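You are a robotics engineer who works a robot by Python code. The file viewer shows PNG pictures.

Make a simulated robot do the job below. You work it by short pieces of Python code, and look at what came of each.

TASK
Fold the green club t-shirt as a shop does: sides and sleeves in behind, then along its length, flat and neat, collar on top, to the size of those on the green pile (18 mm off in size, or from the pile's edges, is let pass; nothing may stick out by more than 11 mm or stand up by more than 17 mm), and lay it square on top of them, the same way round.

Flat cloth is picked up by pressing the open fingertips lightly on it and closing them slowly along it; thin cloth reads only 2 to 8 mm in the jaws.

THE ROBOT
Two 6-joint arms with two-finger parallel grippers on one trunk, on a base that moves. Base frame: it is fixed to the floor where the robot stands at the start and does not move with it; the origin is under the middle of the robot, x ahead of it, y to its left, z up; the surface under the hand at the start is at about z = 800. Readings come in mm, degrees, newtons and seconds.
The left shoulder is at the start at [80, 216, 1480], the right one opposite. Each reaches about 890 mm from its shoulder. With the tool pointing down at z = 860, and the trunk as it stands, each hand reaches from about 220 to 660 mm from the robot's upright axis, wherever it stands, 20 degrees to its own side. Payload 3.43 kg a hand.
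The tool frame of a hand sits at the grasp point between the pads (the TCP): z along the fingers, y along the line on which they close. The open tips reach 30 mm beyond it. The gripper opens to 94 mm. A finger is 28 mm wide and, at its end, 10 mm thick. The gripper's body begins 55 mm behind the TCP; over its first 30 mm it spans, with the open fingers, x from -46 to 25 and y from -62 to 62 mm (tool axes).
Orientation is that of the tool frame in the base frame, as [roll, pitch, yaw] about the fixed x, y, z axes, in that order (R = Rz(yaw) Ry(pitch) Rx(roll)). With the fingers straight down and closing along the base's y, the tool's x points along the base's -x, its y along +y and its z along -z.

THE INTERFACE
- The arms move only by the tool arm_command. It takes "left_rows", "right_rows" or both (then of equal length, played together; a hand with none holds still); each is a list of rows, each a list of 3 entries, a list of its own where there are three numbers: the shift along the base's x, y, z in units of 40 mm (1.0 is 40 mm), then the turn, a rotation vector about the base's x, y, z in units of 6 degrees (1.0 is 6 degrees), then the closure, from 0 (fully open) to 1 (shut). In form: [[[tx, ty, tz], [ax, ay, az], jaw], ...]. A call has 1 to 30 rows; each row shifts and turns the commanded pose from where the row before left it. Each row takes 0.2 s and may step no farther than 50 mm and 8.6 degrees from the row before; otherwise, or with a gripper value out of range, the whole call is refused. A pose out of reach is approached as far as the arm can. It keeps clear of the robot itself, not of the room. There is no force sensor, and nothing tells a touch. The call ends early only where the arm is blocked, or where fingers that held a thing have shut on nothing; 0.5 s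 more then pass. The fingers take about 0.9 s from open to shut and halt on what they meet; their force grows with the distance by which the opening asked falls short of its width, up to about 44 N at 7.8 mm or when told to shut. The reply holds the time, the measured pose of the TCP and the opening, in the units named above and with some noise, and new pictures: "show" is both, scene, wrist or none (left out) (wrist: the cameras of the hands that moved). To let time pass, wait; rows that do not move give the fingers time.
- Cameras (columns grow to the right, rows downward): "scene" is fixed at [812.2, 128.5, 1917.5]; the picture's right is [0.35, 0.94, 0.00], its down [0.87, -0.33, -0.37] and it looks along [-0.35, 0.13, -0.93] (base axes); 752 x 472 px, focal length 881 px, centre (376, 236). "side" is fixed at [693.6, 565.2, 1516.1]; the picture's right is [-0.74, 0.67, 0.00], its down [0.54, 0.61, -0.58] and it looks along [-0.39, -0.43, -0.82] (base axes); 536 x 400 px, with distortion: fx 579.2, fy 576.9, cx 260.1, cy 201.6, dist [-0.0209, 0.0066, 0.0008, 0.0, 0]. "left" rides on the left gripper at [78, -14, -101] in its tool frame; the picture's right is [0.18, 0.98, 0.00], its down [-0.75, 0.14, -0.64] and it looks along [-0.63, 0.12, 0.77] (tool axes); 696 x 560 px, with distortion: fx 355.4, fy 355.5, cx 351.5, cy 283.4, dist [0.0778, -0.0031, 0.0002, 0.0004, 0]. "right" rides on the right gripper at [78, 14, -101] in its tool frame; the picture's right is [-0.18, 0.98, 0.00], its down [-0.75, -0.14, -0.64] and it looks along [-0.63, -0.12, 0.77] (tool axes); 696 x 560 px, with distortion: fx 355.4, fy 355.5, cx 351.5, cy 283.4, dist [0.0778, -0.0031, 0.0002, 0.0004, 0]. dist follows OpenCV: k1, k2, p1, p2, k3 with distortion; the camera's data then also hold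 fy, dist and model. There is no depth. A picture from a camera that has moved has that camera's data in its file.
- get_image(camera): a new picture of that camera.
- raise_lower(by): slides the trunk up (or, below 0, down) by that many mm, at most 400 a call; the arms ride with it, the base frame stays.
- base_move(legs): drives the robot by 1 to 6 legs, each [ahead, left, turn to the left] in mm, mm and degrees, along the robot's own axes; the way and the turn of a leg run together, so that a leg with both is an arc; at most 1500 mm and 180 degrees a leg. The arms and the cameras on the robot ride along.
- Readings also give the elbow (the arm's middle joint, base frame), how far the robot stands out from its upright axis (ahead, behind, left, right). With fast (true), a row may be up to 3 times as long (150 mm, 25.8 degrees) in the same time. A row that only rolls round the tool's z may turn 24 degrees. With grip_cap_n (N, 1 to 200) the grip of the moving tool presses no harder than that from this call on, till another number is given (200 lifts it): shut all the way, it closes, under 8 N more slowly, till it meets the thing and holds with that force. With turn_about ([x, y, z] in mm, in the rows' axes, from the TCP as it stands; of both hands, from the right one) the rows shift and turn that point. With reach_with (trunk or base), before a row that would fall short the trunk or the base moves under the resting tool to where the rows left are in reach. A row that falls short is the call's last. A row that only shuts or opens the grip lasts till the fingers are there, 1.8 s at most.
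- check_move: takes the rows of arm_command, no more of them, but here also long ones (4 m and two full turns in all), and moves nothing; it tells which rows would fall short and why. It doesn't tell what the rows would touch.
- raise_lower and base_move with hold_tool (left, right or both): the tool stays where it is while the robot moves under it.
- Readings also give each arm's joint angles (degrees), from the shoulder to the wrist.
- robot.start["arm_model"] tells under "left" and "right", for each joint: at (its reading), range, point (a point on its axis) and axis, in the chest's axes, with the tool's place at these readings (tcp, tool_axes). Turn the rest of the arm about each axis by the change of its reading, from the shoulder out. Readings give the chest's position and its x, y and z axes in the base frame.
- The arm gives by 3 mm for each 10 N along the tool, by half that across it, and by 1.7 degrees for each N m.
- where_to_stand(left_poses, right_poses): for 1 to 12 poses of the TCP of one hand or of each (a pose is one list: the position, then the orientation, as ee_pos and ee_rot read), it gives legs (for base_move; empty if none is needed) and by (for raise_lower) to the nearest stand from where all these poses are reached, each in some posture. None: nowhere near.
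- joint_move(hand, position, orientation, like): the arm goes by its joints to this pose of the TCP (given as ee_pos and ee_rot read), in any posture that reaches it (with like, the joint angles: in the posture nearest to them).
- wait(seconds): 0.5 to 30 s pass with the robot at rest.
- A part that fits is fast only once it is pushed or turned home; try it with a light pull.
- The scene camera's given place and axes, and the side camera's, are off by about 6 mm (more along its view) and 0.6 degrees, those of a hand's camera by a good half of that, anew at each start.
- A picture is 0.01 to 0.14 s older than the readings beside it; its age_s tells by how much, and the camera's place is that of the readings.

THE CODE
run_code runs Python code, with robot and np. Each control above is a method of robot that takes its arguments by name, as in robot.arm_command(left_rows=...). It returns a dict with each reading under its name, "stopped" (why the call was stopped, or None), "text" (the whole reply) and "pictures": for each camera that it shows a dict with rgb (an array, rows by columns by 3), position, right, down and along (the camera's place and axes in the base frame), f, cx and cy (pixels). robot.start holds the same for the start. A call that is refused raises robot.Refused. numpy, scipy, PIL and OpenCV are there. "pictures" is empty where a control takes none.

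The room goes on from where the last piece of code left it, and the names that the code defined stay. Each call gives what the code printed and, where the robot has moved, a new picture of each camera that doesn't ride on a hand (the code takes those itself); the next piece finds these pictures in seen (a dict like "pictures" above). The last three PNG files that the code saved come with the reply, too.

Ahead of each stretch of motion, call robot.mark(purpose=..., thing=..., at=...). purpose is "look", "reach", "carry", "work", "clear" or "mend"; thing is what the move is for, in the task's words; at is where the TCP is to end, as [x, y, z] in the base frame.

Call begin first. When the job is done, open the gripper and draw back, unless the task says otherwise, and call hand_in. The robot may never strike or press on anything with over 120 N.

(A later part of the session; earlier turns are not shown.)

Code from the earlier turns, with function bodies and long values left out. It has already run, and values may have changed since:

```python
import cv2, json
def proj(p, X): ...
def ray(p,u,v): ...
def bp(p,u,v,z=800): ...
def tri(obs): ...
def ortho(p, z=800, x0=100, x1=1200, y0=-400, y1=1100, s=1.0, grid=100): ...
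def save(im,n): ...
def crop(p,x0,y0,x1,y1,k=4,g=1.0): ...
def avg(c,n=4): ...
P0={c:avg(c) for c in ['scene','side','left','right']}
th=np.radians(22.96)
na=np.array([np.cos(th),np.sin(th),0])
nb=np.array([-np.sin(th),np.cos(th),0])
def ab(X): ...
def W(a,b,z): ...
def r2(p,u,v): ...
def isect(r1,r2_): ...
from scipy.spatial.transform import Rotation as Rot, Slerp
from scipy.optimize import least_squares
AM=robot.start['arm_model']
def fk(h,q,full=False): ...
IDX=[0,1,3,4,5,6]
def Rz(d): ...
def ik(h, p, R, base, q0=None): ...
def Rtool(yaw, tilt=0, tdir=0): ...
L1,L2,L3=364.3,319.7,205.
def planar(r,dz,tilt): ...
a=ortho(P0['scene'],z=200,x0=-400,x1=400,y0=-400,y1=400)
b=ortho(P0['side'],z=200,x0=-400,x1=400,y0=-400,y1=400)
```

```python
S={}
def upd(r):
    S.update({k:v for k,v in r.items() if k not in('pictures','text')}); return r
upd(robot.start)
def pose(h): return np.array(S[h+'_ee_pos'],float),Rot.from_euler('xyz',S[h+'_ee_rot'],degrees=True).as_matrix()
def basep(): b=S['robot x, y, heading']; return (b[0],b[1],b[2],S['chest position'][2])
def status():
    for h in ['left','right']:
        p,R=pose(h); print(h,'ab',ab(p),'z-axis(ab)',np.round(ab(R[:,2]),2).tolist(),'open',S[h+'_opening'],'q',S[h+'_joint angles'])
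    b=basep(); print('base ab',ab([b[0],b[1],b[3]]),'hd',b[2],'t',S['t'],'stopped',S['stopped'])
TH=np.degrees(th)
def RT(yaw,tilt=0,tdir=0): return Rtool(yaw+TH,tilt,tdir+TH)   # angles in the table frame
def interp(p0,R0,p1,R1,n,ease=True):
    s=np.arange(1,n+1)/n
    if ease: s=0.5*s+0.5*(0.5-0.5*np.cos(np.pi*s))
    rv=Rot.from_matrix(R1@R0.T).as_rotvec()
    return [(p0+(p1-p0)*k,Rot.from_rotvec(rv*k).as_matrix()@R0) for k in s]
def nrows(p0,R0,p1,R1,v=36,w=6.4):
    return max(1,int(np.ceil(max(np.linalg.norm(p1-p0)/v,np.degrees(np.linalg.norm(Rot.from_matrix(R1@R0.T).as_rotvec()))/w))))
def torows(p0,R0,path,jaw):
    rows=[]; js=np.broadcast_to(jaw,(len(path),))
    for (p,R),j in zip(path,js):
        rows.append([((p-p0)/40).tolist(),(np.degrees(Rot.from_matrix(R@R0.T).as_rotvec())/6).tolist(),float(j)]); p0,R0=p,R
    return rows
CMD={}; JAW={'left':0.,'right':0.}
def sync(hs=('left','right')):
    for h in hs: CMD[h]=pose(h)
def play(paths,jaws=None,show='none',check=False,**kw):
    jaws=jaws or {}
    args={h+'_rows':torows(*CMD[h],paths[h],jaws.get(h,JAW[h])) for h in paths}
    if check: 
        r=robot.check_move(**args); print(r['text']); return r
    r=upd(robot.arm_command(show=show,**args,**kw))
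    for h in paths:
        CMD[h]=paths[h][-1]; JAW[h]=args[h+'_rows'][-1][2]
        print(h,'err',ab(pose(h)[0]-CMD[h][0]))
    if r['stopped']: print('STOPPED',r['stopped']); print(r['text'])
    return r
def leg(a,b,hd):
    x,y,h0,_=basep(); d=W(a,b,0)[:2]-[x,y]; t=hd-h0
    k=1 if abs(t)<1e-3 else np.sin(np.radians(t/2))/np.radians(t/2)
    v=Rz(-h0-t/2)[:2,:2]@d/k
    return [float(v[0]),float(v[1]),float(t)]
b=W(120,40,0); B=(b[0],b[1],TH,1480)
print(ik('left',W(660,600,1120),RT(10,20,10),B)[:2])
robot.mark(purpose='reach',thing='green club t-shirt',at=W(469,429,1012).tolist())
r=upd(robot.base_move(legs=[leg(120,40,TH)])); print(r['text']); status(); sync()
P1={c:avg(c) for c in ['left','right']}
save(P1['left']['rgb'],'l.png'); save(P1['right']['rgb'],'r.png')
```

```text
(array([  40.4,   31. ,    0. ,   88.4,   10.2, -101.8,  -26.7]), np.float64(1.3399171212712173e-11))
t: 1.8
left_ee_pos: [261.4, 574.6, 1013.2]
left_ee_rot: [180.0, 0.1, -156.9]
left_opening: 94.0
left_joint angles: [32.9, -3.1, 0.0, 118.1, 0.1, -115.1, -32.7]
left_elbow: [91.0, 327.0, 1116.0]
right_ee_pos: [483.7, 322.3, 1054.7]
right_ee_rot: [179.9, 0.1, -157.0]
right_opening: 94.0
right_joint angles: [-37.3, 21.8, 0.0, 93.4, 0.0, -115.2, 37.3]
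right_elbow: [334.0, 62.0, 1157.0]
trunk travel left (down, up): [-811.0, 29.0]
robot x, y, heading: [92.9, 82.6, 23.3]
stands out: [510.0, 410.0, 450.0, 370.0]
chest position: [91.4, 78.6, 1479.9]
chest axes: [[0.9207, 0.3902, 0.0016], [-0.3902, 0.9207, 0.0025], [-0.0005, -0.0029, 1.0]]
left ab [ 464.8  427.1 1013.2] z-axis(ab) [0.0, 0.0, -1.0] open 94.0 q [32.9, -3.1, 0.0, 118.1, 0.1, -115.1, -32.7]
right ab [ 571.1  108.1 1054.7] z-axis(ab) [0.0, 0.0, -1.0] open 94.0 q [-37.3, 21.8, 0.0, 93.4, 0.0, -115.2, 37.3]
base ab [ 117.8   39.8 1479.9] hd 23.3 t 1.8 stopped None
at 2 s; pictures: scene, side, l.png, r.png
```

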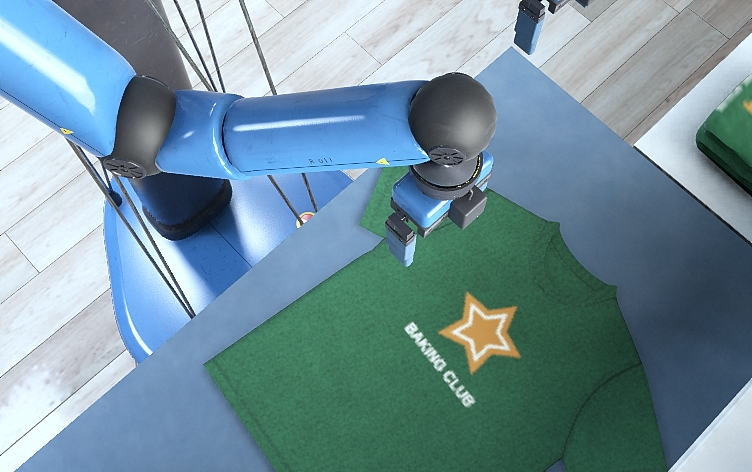

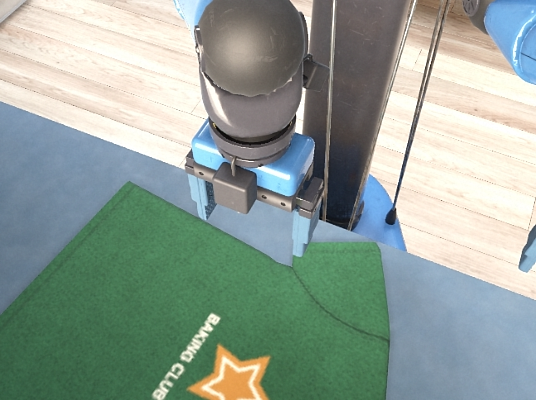

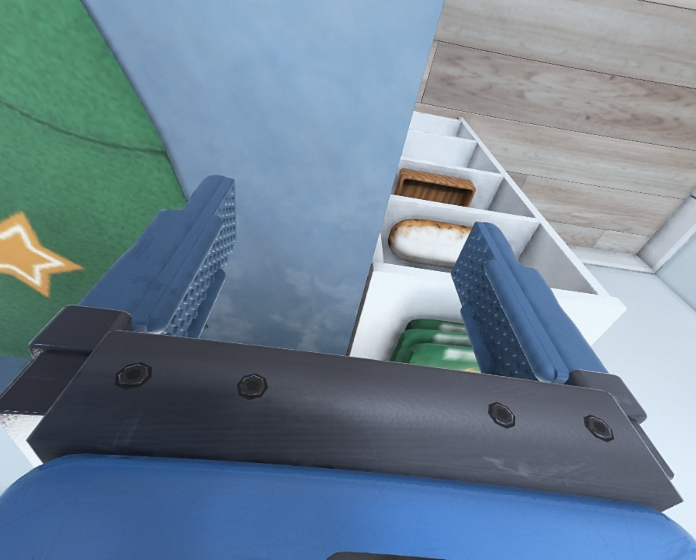

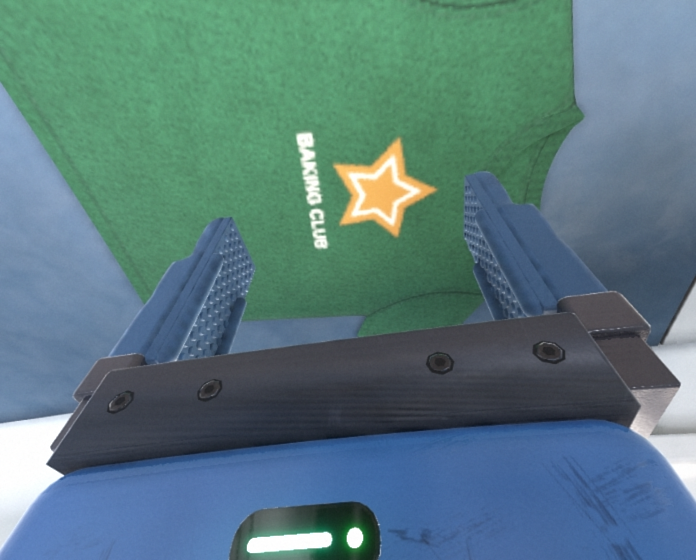

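```python
print('room corner',ab(bp(P1['left'],652,272,0)),ab(bp(P1['left'],696,205,0)),'unit',ab(bp(P1['left'],627,305,800)),ab(bp(P1['left'],374,263,800)),ab(bp(P1['left'],463,118,0)))
pl,Rl=W(665,620,1125),RT(5,18,5)
pr,Rr=W(640,-150,1030),RT(45)
print(ik('left',pl,Rl,basep())[:2],ik('right',pr,Rr,basep())[:2])
n=max(nrows(*CMD['left'],pl,Rl),nrows(*CMD['right'],pr,Rr))
paths={'left':interp(*CMD['left'],pl,Rl,n),'right':interp(*CMD['right'],pr,Rr,n)}
play(paths,check=True)
robot.mark(purpose='look',thing='green pile',at=pl.tolist())
r=play(paths); status()
P2={c:avg(c) for c in ['left','right','scene']}
save(cv2.resize(P2['left']['rgb'],None,fx=2,fy=2,interpolation=cv2.INTER_CUBIC),'l.png'); save(P2['right']['rgb'],'r.png')
```

```text
room corner [1040.9 1698.3    0. ] [ 769.9 1630.7    0. ] unit [620.  782.9 800. ] [614.2 480.5 800. ] [634.7 786.8   0. ]
(array([  41.1,   35.8,    0. ,   81.3,   10.8, -102.3,  -32.8]), np.float64(3.1794150576512834e-13)) (array([  -3. ,   16.1,    0. ,   97.5,   -0. , -113.5,  -41.7]), np.float64(2.3684226090926506e-13))
every row is in reach
left err [ 1.4  1.8 -2.3]
right err [ 1.8  2.9 -0.6]
left ab [ 666.4  621.8 1122.7] z-axis(ab) [0.31, 0.03, -0.95] open 94.0 q [41.5, 35.8, 0.0, 81.0, 10.8, -102.0, -32.8]
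right ab [ 641.8 -147.1 1029.4] z-axis(ab) [-0.0, -0.0, -1.0] open 94.0 q [-3.6, 16.6, 0.0, 96.7, 0.0, -113.4, -41.5]
base ab [ 118.4   39.7 1479.9] hd 23.2 t 4.8 stopped None
at 5 s; pictures: scene, side, l.png, r.png
```

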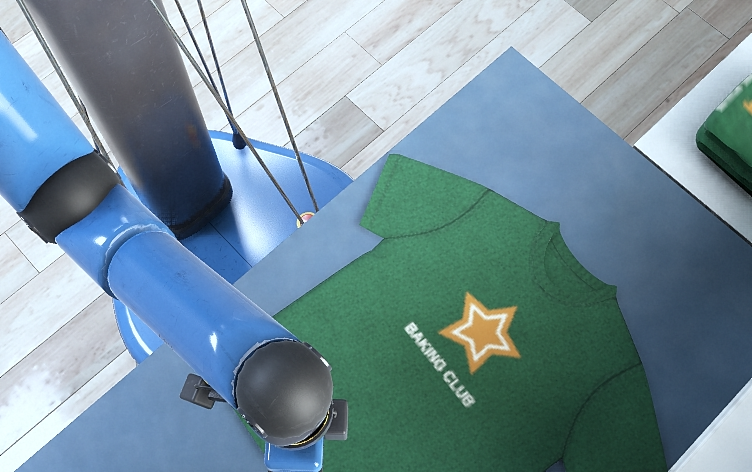

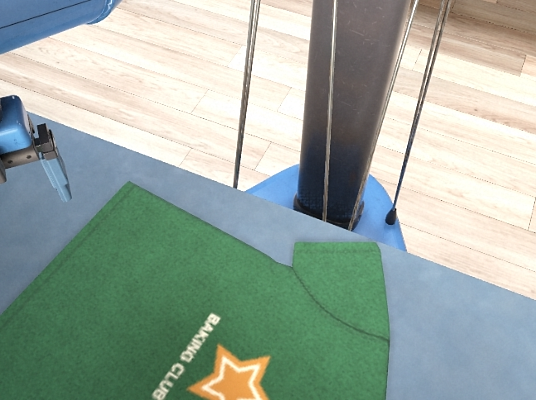

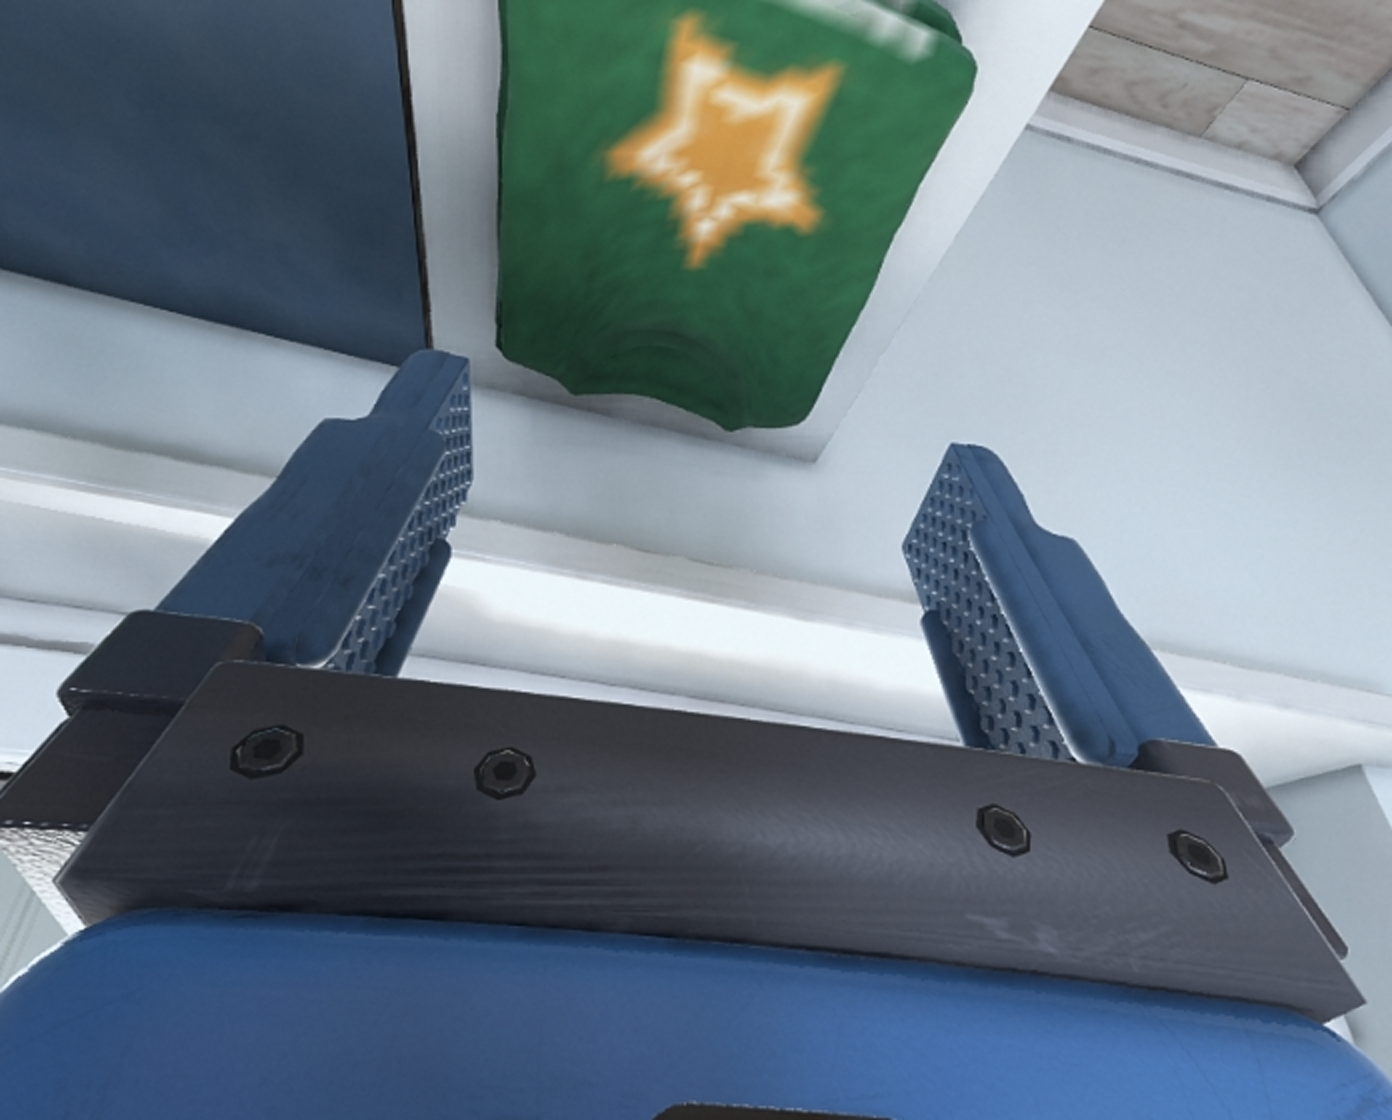

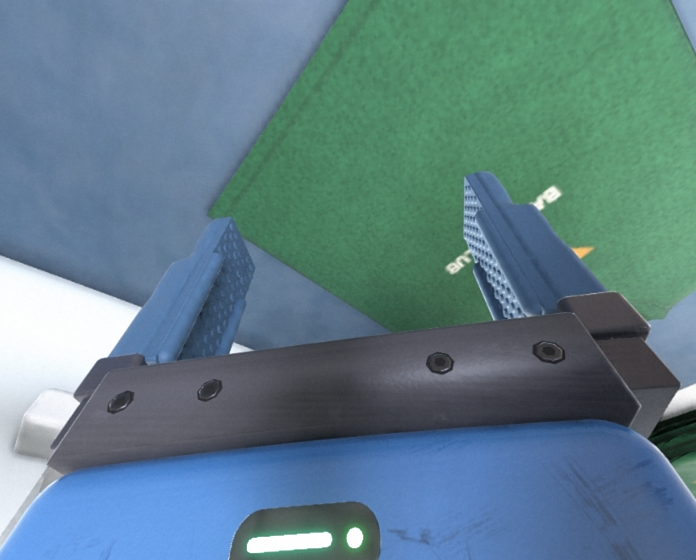

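```python
def orthoT(p,z=800,a0=350,a1=1000,b0=-450,b1=500,s=1.0,grid=50,g=1.0):
    As=np.arange(a1,a0,-s); Bs=np.arange(b1,b0,-s)
    A,B_=np.meshgrid(As,Bs,indexing='ij')
    X=A[...,None]*na+B_[...,None]*nb+np.array([0,0,z])
    uv,zz=proj(p,X); uv[zz<=0]=-10
    im=cv2.remap(np.ascontiguousarray(p['rgb']),uv[...,0].astype('f4'),uv[...,1].astype('f4'),cv2.INTER_CUBIC)
    im=(255*(im/255.)**g).astype('u1')
    if grid:
        ov=im.copy()
        for x in range(int(np.ceil(a0/grid)*grid),int(a1)+1,grid):
            r=int(round((a1-x)/s)); cv2.line(ov,(0,r),(im.shape[1],r),(255,255,0),1)
            for o in(im,ov): cv2.putText(o,str(x),(2,r-2),0,0.4,(255,0,0),1)
        for y in range(int(np.ceil(b0/grid)*grid),int(b1)+1,grid):
            c=int(round((b1-y)/s)); cv2.line(ov,(c,0),(c,im.shape[0]),(255,255,0),1)
            for o in(im,ov): cv2.putText(o,str(y),(c+2,12),0,0.4,(255,0,0),1)
        im=cv2.addWeighted(im,0.75,ov,0.25,0)
    return im
# star tip of pile: scene (743,101), left P2 (346,5)
X,e=tri([(P0['scene'],743,101.5),(P2['left'],346,5)]); print(ab(X),e)
for z in [850]:
    ims=[orthoT(p,z,600,1000,450,820,0.5,g=0.7) for p in (P2['left'],P0['scene'])]
    save(np.hstack(ims),'a.png')
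    ims=[orthoT(p,z,600,1000,450,820,0.5,g=0.7) for p in (P1['left'],P0['left'])]
    save(np.hstack(ims),'b.png')
save(crop(P1['left'],360,240,520,400,6),'c.png')
```

```text
[693.7 608.3 852.3] [array([1.3, 0. ]), array([-0.6, -2.7])]
at 5 s; pictures: a.png, b.png, c.png
```

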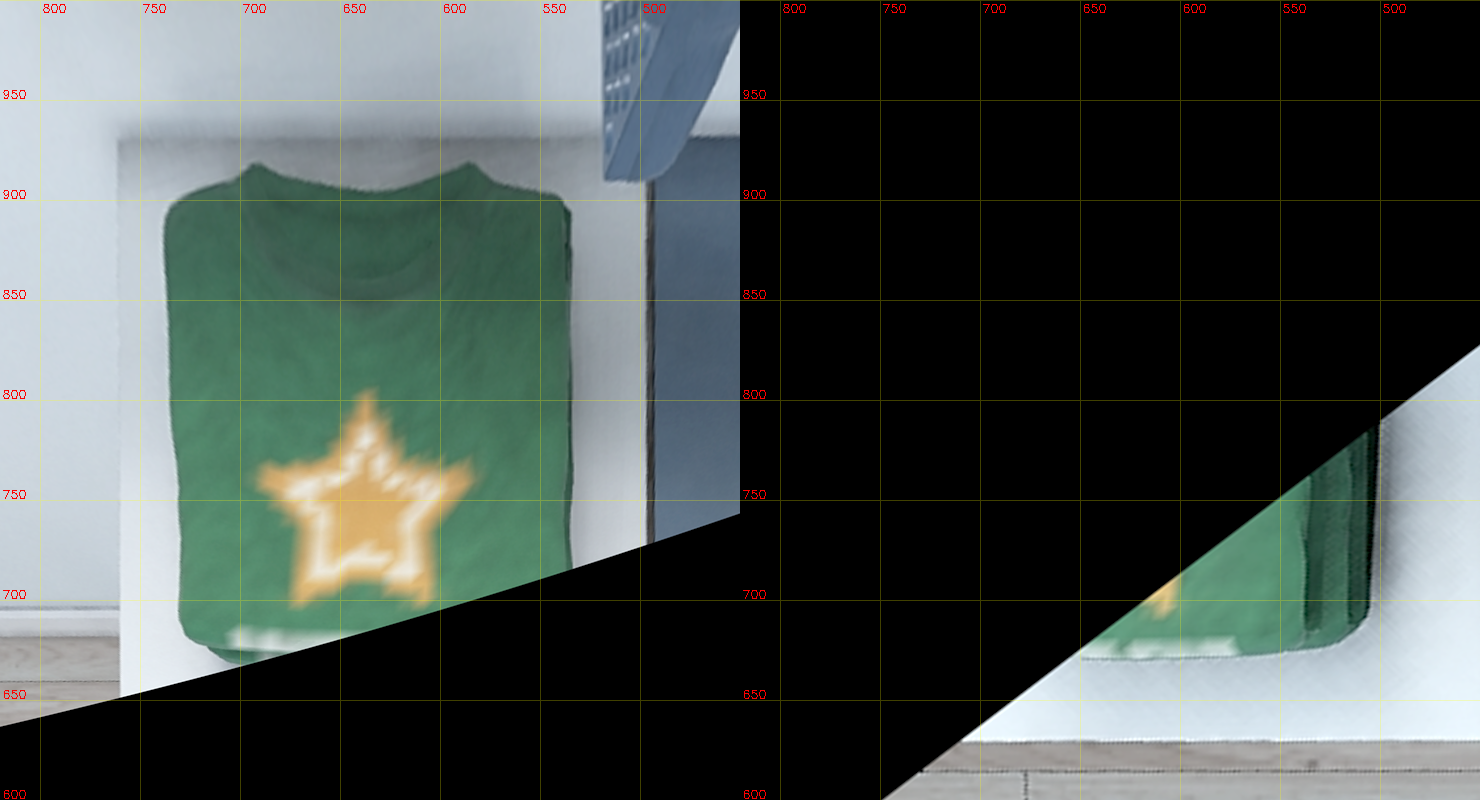

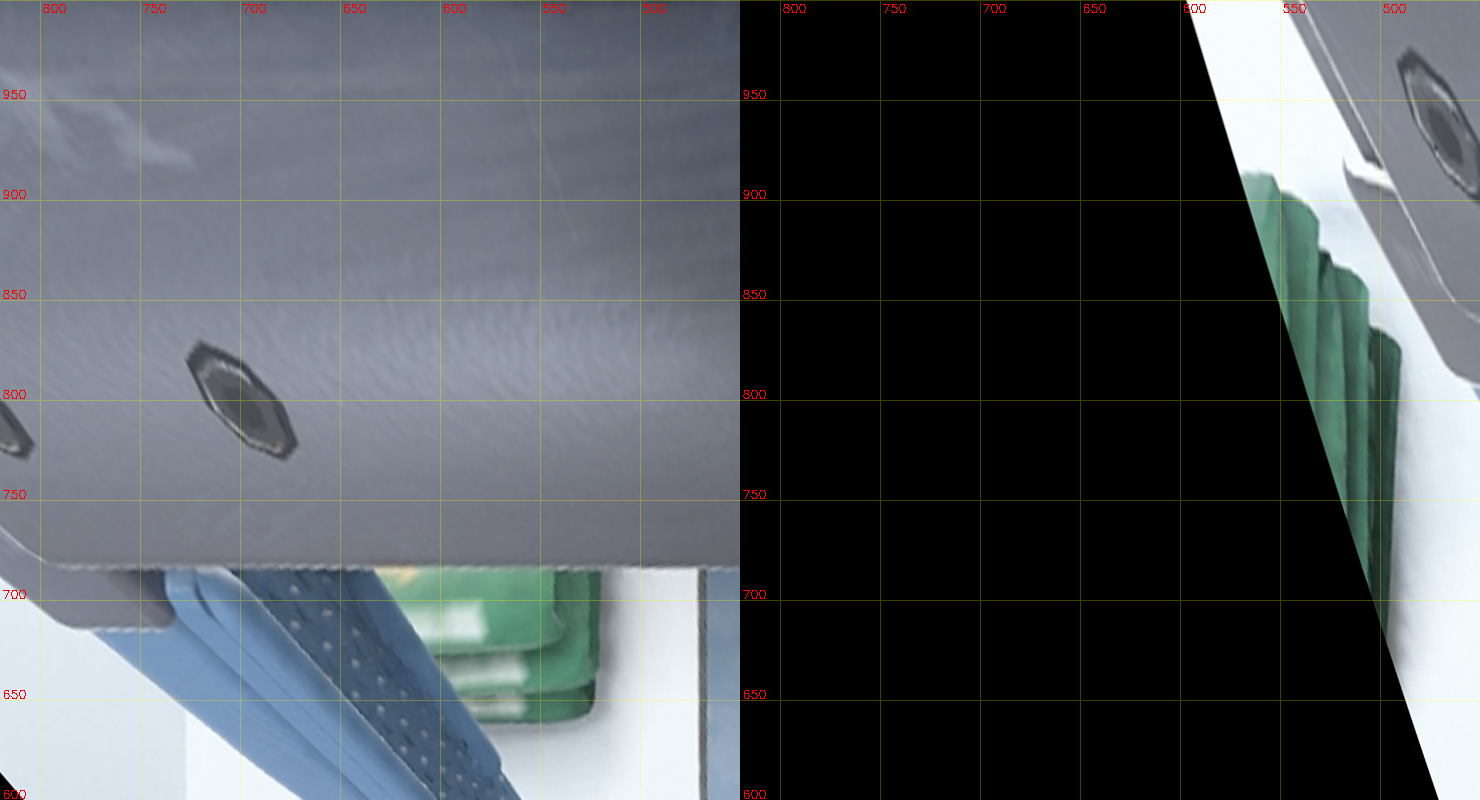

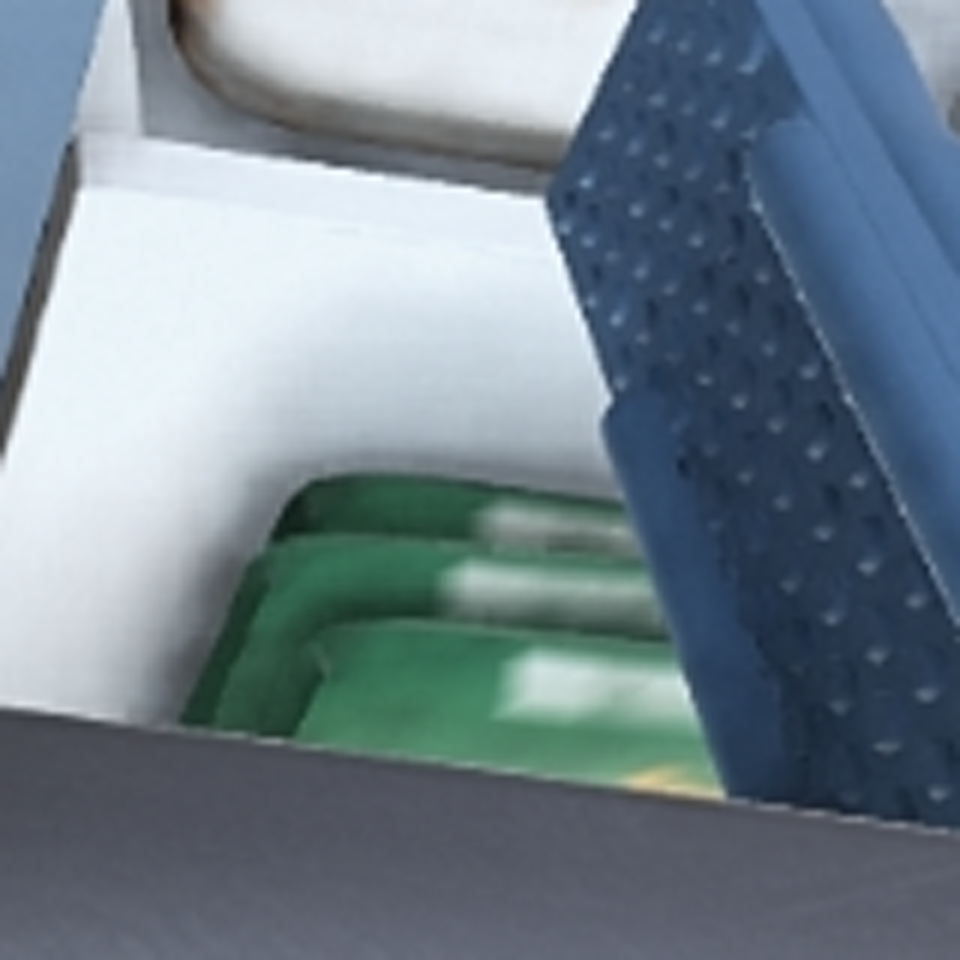

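```python
save(orthoT(P2['scene'],802,350,1000,-300,400,0.7),'a.png')
save(orthoT(P1['right'],802,350,1000,-300,400,0.7),'b.png')
save(orthoT(P2['right'],802,350,1000,-300,400,0.7),'c.png')
```

```text
at 5 s; pictures: a.png, b.png, c.png
```

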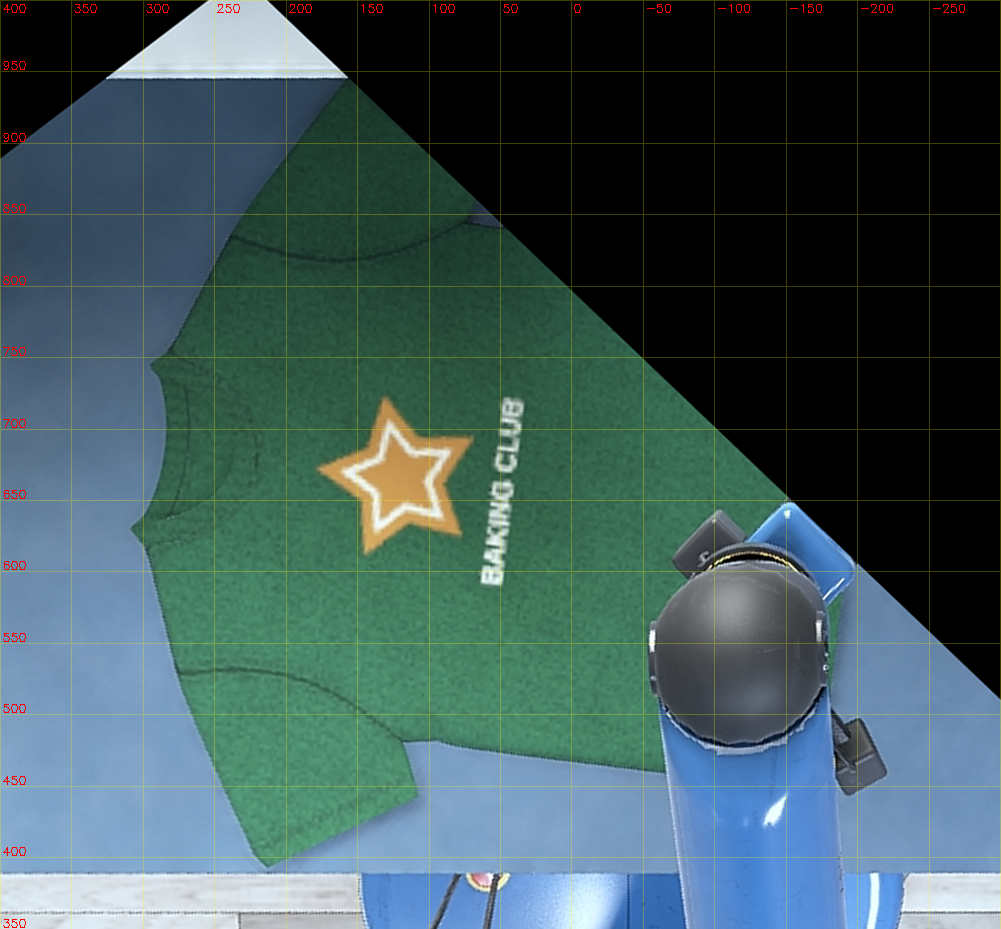

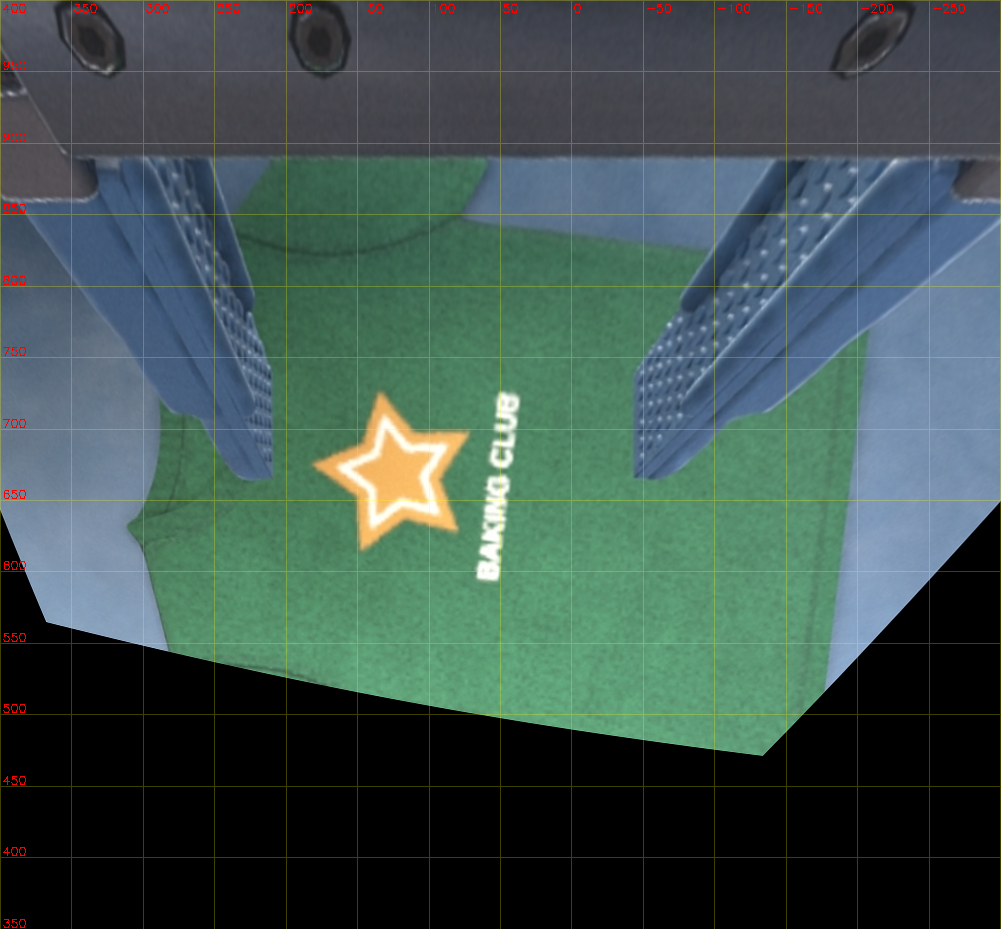

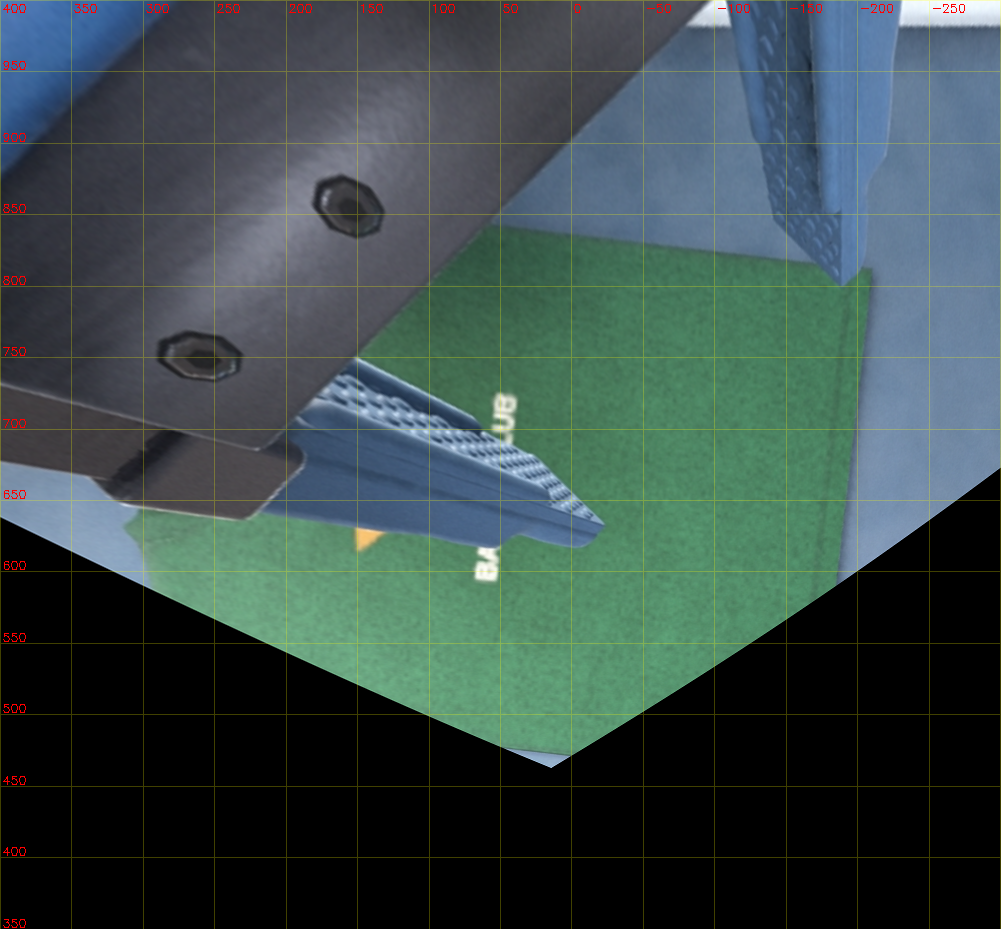

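```python
O=np.array([689.5,304.5]); ph0=-6.65
def UV(u,v,O=O,ph=ph0):
    c,s=np.cos(np.radians(ph)),np.sin(np.radians(ph)); return O+u*np.array([c,s])+v*np.array([-s,c])
gL,gR=UV(101,-42),UV(101,-479); print(gL,gR)
b=basep()
for cz in [1480]:
    for z in (1060,1040):
        print(cz,z,ik('left',W(*gL,z),RT(-90+ph0),(*b[:3],cz))[:2],ik('right',W(*gR,z),RT(90+ph0),(*b[:3],cz))[:2])
def pair(mid,ph,z,tilt,D=439):
    # mid = centre between the finger tips, z = height of tips
    d=np.array([-np.sin(np.radians(ph)),np.cos(np.radians(ph))]); o={}
    for h,sg in(('left',1),('right',-1)):
        R=RT(-90*sg+ph,tilt,ph); o[h]=(W(*(np.array(mid)+sg*d*D/2),z)-30*R[:,2],R)
    return o
m0=(gL+gR)/2
for cz in [1330,1300]:
  print(cz)
  for mid,ph,z,t in [(m0,ph0,800,0),(m0+[10,0],ph0,900,14),(m0+[25,0],-5,1000,28),(m0+[50,0],-3,1100,42),((845,45),0,1170,52),((770,45),6,1070,55),((670,45),10,975,55),((575,45),10,890,48),((482,50),10,808,38)]:
    o=pair(mid,ph,z,t); s=''
    for h in o:
        q,e,pts=ik(h,*o[h],(*b[:3],cz)); s+=f'{q} e{e:.0f} elb{ab(pts[3])}'
    print(z,s)
```

```text
[785.  251.1] [ 734.4 -183. ]
1480 1060 (array([  -0.7,   41.9,    0. ,   60.1,    0. , -102. ,  -96.2]), np.float64(6.70856802513832e-13)) (array([   1. ,   32.1,    0. ,   77.6,   -0. , -109.7,  -84.1]), np.float64(3.243685642021339e-13))
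1480 1040 (array([ -0.7,  41.6,   0. ,  57. ,   0. , -98.6, -96.2]), np.float64(6.410053840845342e-13)) (array([   1. ,   31.4,    0. ,   75.1,   -0. , -106.5,  -84.1]), np.float64(1.5610641742277334e-13))
1330
800 [ -0.6  42.7   0.   44.3   0.  -87.  -96.3] e0 elb[ 470.   253.9 1088.8][  1.1  30.4   0.   65.9  -0.  -96.4 -84.2] e0 elb[ 414.5 -179.1 1036.5]
900 [  0.1  33.7   0.   77.3   1.7 -97.  -96.6] e0 elb[ 428.9  256.9 1049.1][   0.4   25.3    0.    91.4   -1.6 -102.8  -84.1] e0 elb[ 387.4 -176.4 1018.4]
1000 [  0.5  31.9   0.   95.8   2.8 -99.9 -94.6] e0 elb[ 420.3  258.6 1042.2][   0.2   26.6    0.   105.3   -2.5 -104.   -86.1] e0 elb[ 394.5 -175.5 1022.8]
1100 [  0.5  34.6   0.  105.8   2.5 -98.6 -92.4] e0 elb[ 433.7  258.5 1053.1][   0.4   31.9    0.   111.5   -1.9 -101.4  -88.3] e0 elb[ 421.8 -176.4 1042. ]
1170 [  0.9  38.8   0.  107.5   0.9 -94.3 -90.6] e0 elb[ 453.   260.5 1070.9][  0.1  38.6   0.  108.   -0.1 -94.6 -89.9] e0 elb[ 453.9 -175.1 1070. ]
1070 [ -2.2  14.1   0.  125.3  -6.5 -84.7 -84.8] e0 elb[321.1 251.3 987.7][  2.8  19.6   0.  116.6   7.  -81.6 -96. ] e0 elb[ 355.2 -182.7 1001.1]
975 [ -6.7 -12.1   0.  135.1 -14.3 -69.7 -75.3] e0 elb[157.6 260.  968.1][   5.4   -0.4    0.   123.5   13.2  -69.5 -103.5] e0 elb[ 233.3 -178.9  967.5]
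890 [ -8.6 -29.5   0.  135.3 -15.6 -60.2 -69.5] e0 elb[ 52.6 276.8 996.5][   6.3  -16.5    0.   126.7   13.2  -64.  -106.8] e0 elb[ 132.1 -168.6  972.1]
808 [ -8.1 -41.4   0.  130.7 -13.6 -53.5 -67.5] e0 elb[ -12.7  284.7 1033.8][   5.3  -28.5    0.   125.    10.6  -59.9 -107.3] e0 elb[  59.1 -163.5  994. ]
1300
800 [ -0.6  41.7   0.   51.4   0.  -93.2 -96.3] e0 elb[ 466.   253.9 1054.4][   1.1   30.7    0.    70.9   -0.  -101.6  -84.2] e0 elb[ 415.7 -179.1 1007.4]
900 [   0.1   35.1    0.    80.3    1.7 -101.5  -96.4] e0 elb[ 436.   256.9 1025.1][   0.4   27.1    0.    94.2   -1.6 -107.4  -84.2] e0 elb[ 397.2 -176.5  994.5]
1000 [   0.5   34.5    0.    97.4    2.8 -104.1  -94.4] e0 elb[ 433.1  258.8 1022.6][   0.2   29.5    0.   106.9   -2.5 -108.5  -86.3] e0 elb[ 409.7 -175.5 1003. ]
1100 [   0.5   38.     0.   106.4    2.6 -102.5  -92.2] e0 elb[ 449.7  258.8 1037.6][   0.4   35.5    0.   112.1   -2.  -105.6  -88.4] e0 elb[ 439.4 -176.5 1026.5]
1170 [  0.9  42.5   0.  107.5   0.9 -98.  -90.6] e0 elb[ 469.3  260.8 1058. ][  0.1  42.3   0.  108.   -0.1 -98.3 -89.9] e0 elb[ 470.3 -175.1 1057.1]
1070 [ -2.2  17.7   0.  127.1  -6.5 -90.1 -85.4] e0 elb[342.8 250.5 966.3][  2.8  22.8   0.  118.3   7.  -86.5 -95.4] e0 elb[ 373.7 -183.5  980.6]
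975 [ -6.7  -9.3   0.  138.7 -13.8 -76.  -77. ] e0 elb[175.4 258.  936.5][   5.4    2.1    0.   126.7   12.8  -75.2 -102.2] e0 elb[ 249.1 -180.3  939.4]
890 [ -8.6 -28.3   0.  140.1 -14.8 -66.1 -71.3] e0 elb[ 59.7 275.8 963.4][   6.3  -15.     0.   131.1   12.7  -69.7 -105.4] e0 elb[ 141.4 -169.6  940.5]
808 [ -8.1 -41.9   0.  136.3 -12.8 -58.5 -68.9] e0 elb[ -15.   285.  1005.5][   5.3  -28.3    0.   130.2   10.1  -65.3 -106.2] e0 elb[  60.5 -163.6  963.4]
at 5 s; pictures: none, as the robot has not moved
```

```python
pl,Rl=W(*gL,1035),RT(-90+ph0); pr,Rr=W(*gR,1035),RT(90+ph0)
n=max(nrows(*CMD['left'],pl,Rl),nrows(*CMD['right'],pr,Rr))
paths={'left':interp(*CMD['left'],pl,Rl,n),'right':interp(*CMD['right'],pr,Rr,n)}
robot.mark(purpose='reach',thing='green club t-shirt',at=W(*gL,831).tolist())
r=play(paths,{'left':0.42,'right':0.42}); status()
P3={c:avg(c) for c in ['left','right']}
r=upd(robot.raise_lower(by=-150)); status(); sync()
P4={c:avg(c) for c in ['left','right']}
save(np.hstack([P4['left']['rgb'],P4['right']['rgb']]),'a.png')
save(np.hstack([orthoT(P4['left'],802,680,880,150,350,0.3,grid=20),orthoT(P4['right'],802,640,840,-280,-80,0.3,grid=20)]),'b.png')
```

```text
left err [ 2.3  1.5 -1.9]
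right err [ 1.7  2.6 -0.7]
left ab [ 787.3  252.6 1033.1] z-axis(ab) [-0.0, 0.0, -1.0] open 54.9 q [-0.4, 42.1, 0.0, 55.0, -0.1, -97.3, -96.3]
right ab [ 736.  -180.4 1034.3] z-axis(ab) [0.0, -0.0, -1.0] open 54.9 q [0.6, 31.6, 0.0, 73.8, -0.1, -105.4, -83.8]
base ab [ 118.4   39.7 1479.9] hd 23.2 t 8.7 stopped None
left ab [786.8 253.1 884.5] z-axis(ab) [-0.0, 0.0, -1.0] open 54.9 q [-0.4, 42.1, 0.0, 55.2, -0.1, -97.5, -96.2]
right ab [ 735.4 -180.5  884.8] z-axis(ab) [0.0, -0.0, -1.0] open 54.9 q [0.6, 31.6, 0.0, 73.9, -0.1, -105.3, -83.8]
base ab [ 118.4   39.7 1330.3] hd 23.2 t 11.1 stopped None
at 11 s; pictures: scene, side, a.png, b.png
```

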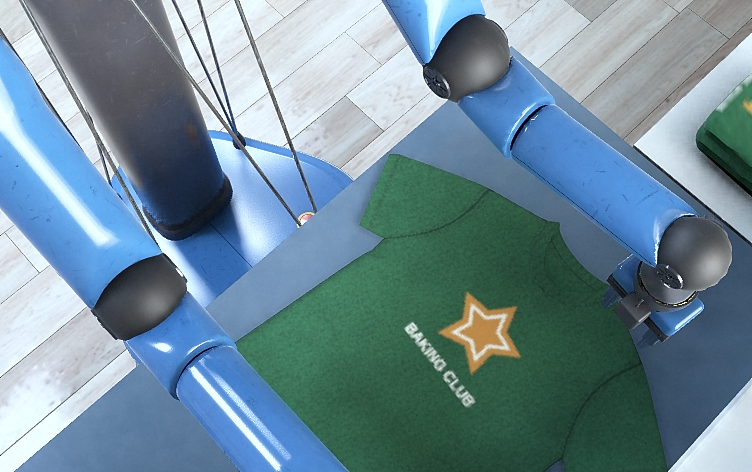

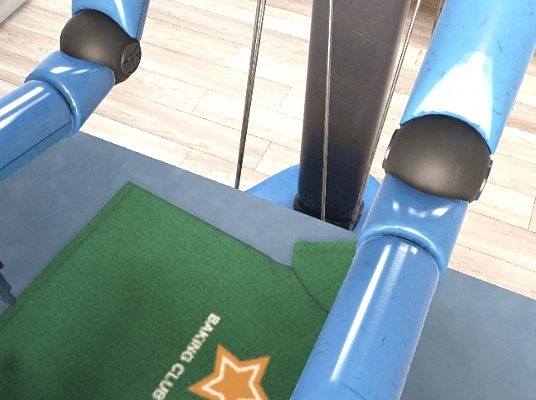

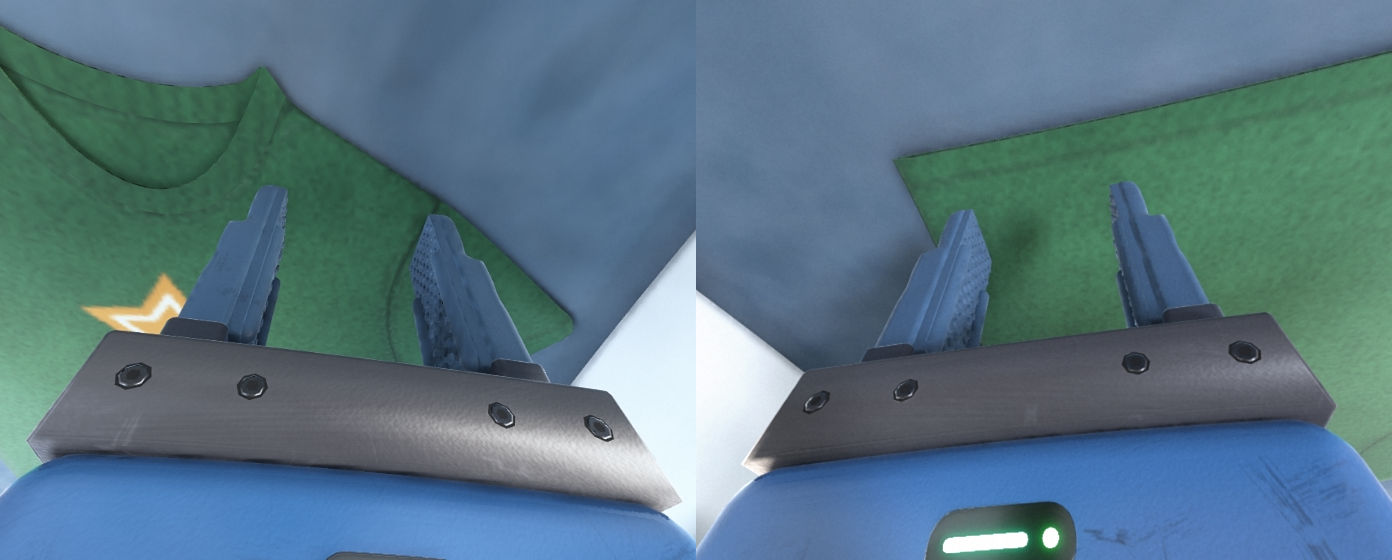

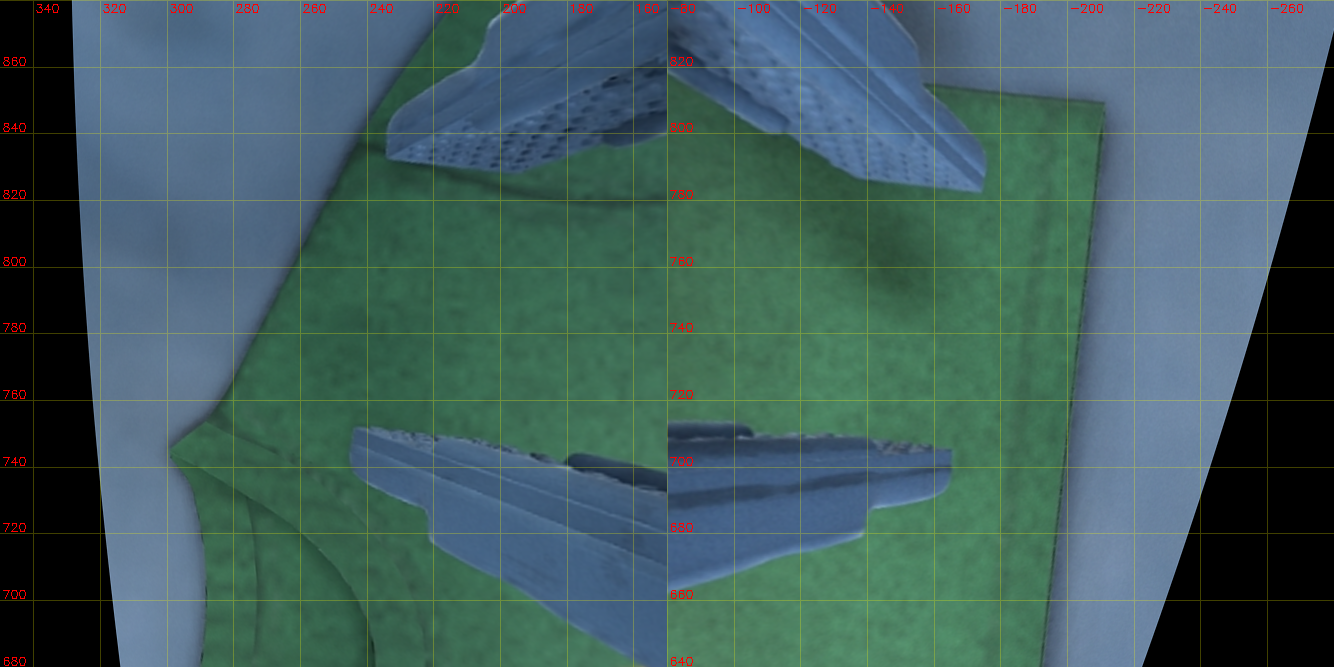

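```python
save(np.vstack([crop(P4['left'],30,40,330,220,4,0.7),crop(P4['right'],170,90,470,250,4,0.7)]),'a.png')
def match_z(pa,pb,a0,a1,b0,b1):
    best=[]
    for z in np.arange(792,814,1.):
        A=orthoT(pa,z,a0,a1,b0,b1,0.5,grid=0).astype('f4').mean(2);B_=orthoT(pb,z,a0,a1,b0,b1,0.5,grid=0).astype('f4').mean(2)
        A=cv2.GaussianBlur(A,(0,0),1.5)-cv2.GaussianBlur(A,(0,0),12);B_=cv2.GaussianBlur(B_,(0,0),1.5)-cv2.GaussianBlur(B_,(0,0),12)
        best.append((z,round(float(np.corrcoef(A.ravel(),B_.ravel())[0,1]),2)))
    return best
print(match_z(P3['left'],P4['left'],640,735,255,285))
print(match_z(P3['left'],P4['left'],590,660,170,260))
print(match_z(P3['right'],P4['right'],560,650,-175,-80))
```

```text
[(np.float64(792.0), 0.04), (np.float64(793.0), 0.04), (np.float64(794.0), 0.06), (np.float64(795.0), 0.08), (np.float64(796.0), 0.11), (np.float64(797.0), 0.15), (np.float64(798.0), 0.19), (np.float64(799.0), 0.25), (np.float64(800.0), 0.33), (np.float64(801.0), 0.42), (np.float64(802.0), 0.51), (np.float64(803.0), 0.59), (np.float64(804.0), 0.67), (np.float64(805.0), 0.74), (np.float64(806.0), 0.8), (np.float64(807.0), 0.83), (np.float64(808.0), 0.83), (np.float64(809.0), 0.8), (np.float64(810.0), 0.74), (np.float64(811.0), 0.65), (np.float64(812.0), 0.55), (np.float64(813.0), 0.44)]
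[(np.float64(792.0), -0.11), (np.float64(793.0), -0.11), (np.float64(794.0), -0.1), (np.float64(795.0), -0.09), (np.float64(796.0), -0.08), (np.float64(797.0), -0.06), (np.float64(798.0), -0.05), (np.float64(799.0), -0.03), (np.float64(800.0), -0.01), (np.float64(801.0), 0.01), (np.float64(802.0), 0.03), (np.float64(803.0), 0.07), (np.float64(804.0), 0.09), (np.float64(805.0), 0.12), (np.float64(806.0), 0.14), (np.float64(807.0), 0.14), (np.float64(808.0), 0.13), (np.float64(809.0), 0.11), (np.float64(810.0), 0.09), (np.float64(811.0), 0.07), (np.float64(812.0), 0.05), (np.float64(813.0), 0.03)]
[(np.float64(792.0), 0.01), (np.float64(793.0), 0.03), (np.float64(794.0), 0.04), (np.float64(795.0), 0.05), (np.float64(796.0), 0.06), (np.float64(797.0), 0.08), (np.float64(798.0), 0.09), (np.float64(799.0), 0.1), (np.float64(800.0), 0.11), (np.float64(801.0), 0.11), (np.float64(802.0), 0.1), (np.float64(803.0), 0.08), (np.float64(804.0), 0.06), (np.float64(805.0), 0.05), (np.float64(806.0), 0.03), (np.float64(807.0), 0.01), (np.float64(808.0), -0.0), (np.float64(809.0), -0.01), (np.float64(810.0), -0.02), (np.float64(811.0), -0.02), (np.float64(812.0), -0.02), (np.float64(813.0), -0.02)]
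at 11 s; pictures: a.png
```

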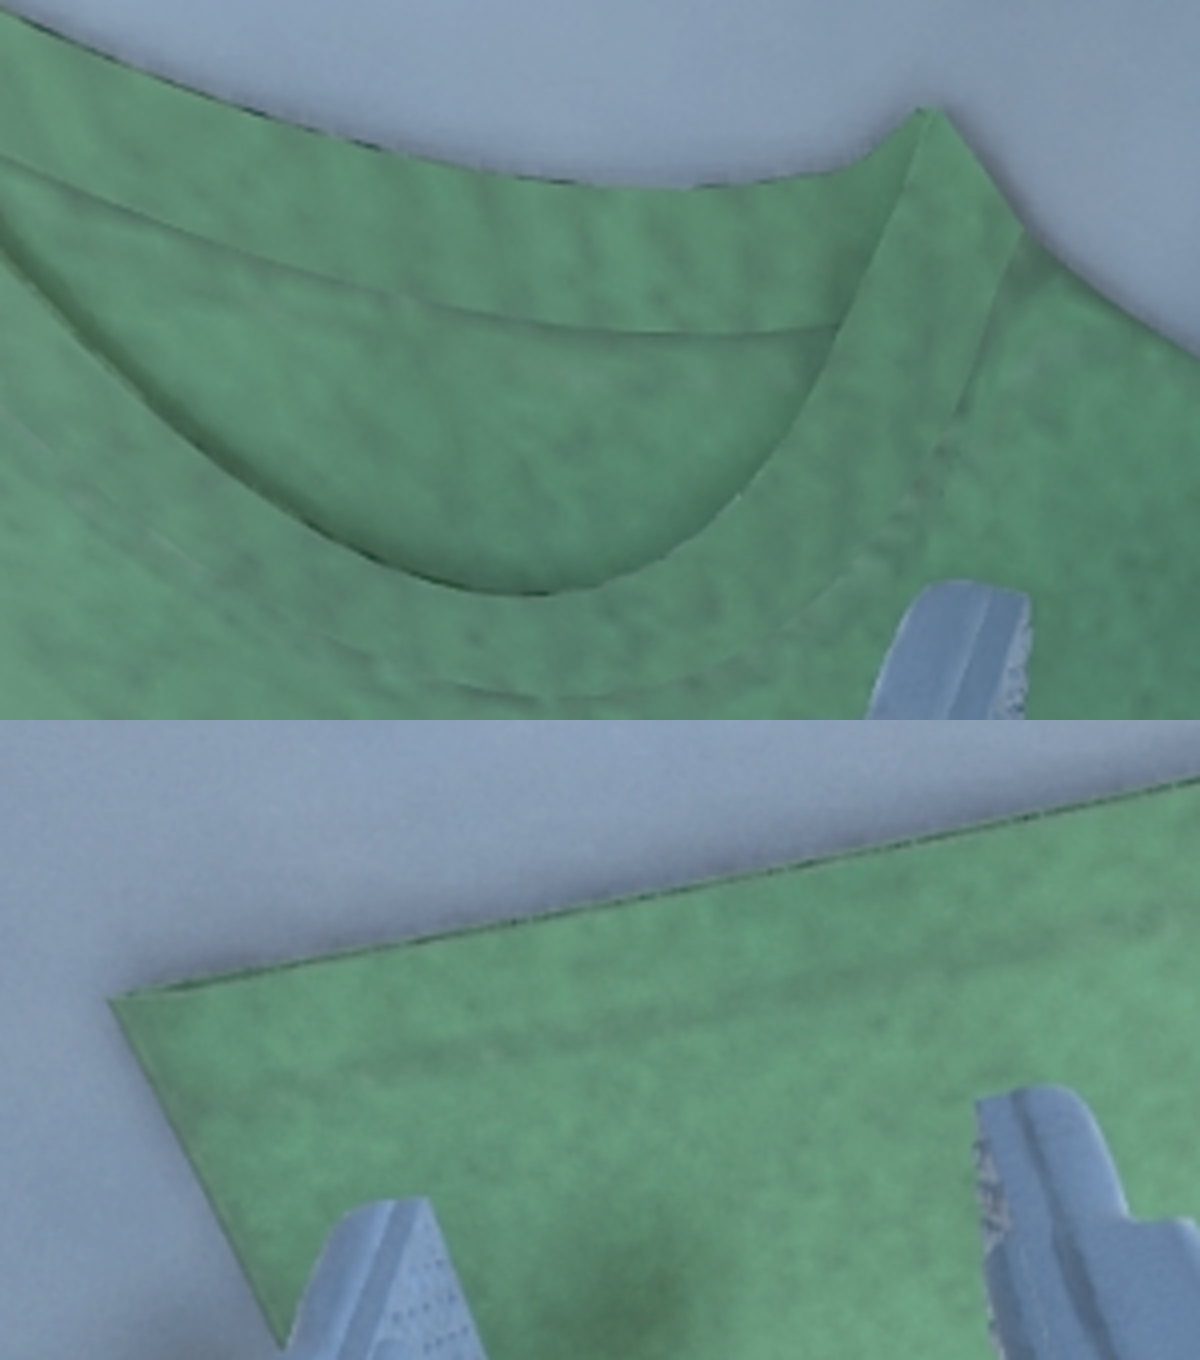

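```python
gL=np.array([784,252.5]); gR=np.array([732.5,-183])
def goto(tg,v=36,w=6.4,jaws=None,n=None,ease=True,**kw):
    n=n or max(nrows(*CMD[h],*tg[h],v,w) for h in tg)
    return play({h:interp(*CMD[h],*tg[h],n,ease) for h in tg},jaws,**kw)
goto({'left':(W(*gL,834),RT(-90+ph0)),'right':(W(*gR,834),RT(90+ph0))},v=14)
goto({'left':(W(*gL,830),RT(-90+ph0)),'right':(W(*gR,830),RT(90+ph0))},n=2)
status()
Q={c:avg(c,2) for c in ['left','right']}
save(np.hstack([crop(Q['left'],180,100,520,340,2,0.7),crop(Q['right'],180,100,520,340,2,0.7)]),'a.png')
```

```text
left err [-0.4 -0.4 -0.4]
right err [0.1 0.6 0.2]
left err [-0.4 -0.2  2. ]
right err [0.3 0.4 3. ]
left ab [783.6 252.3 832. ] z-axis(ab) [0.0, 0.0, -1.0] open 54.9 q [-0.4, 42.2, 0.0, 45.4, -0.1, -87.5, -96.4]
right ab [ 732.8 -182.6  833. ] z-axis(ab) [0.0, -0.0, -1.0] open 54.9 q [0.8, 30.4, 0.0, 66.3, -0.1, -96.6, -84.0]
base ab [ 118.4   39.7 1330.5] hd 23.2 t 13.1 stopped None
at 13 s; pictures: scene, side, a.png
```

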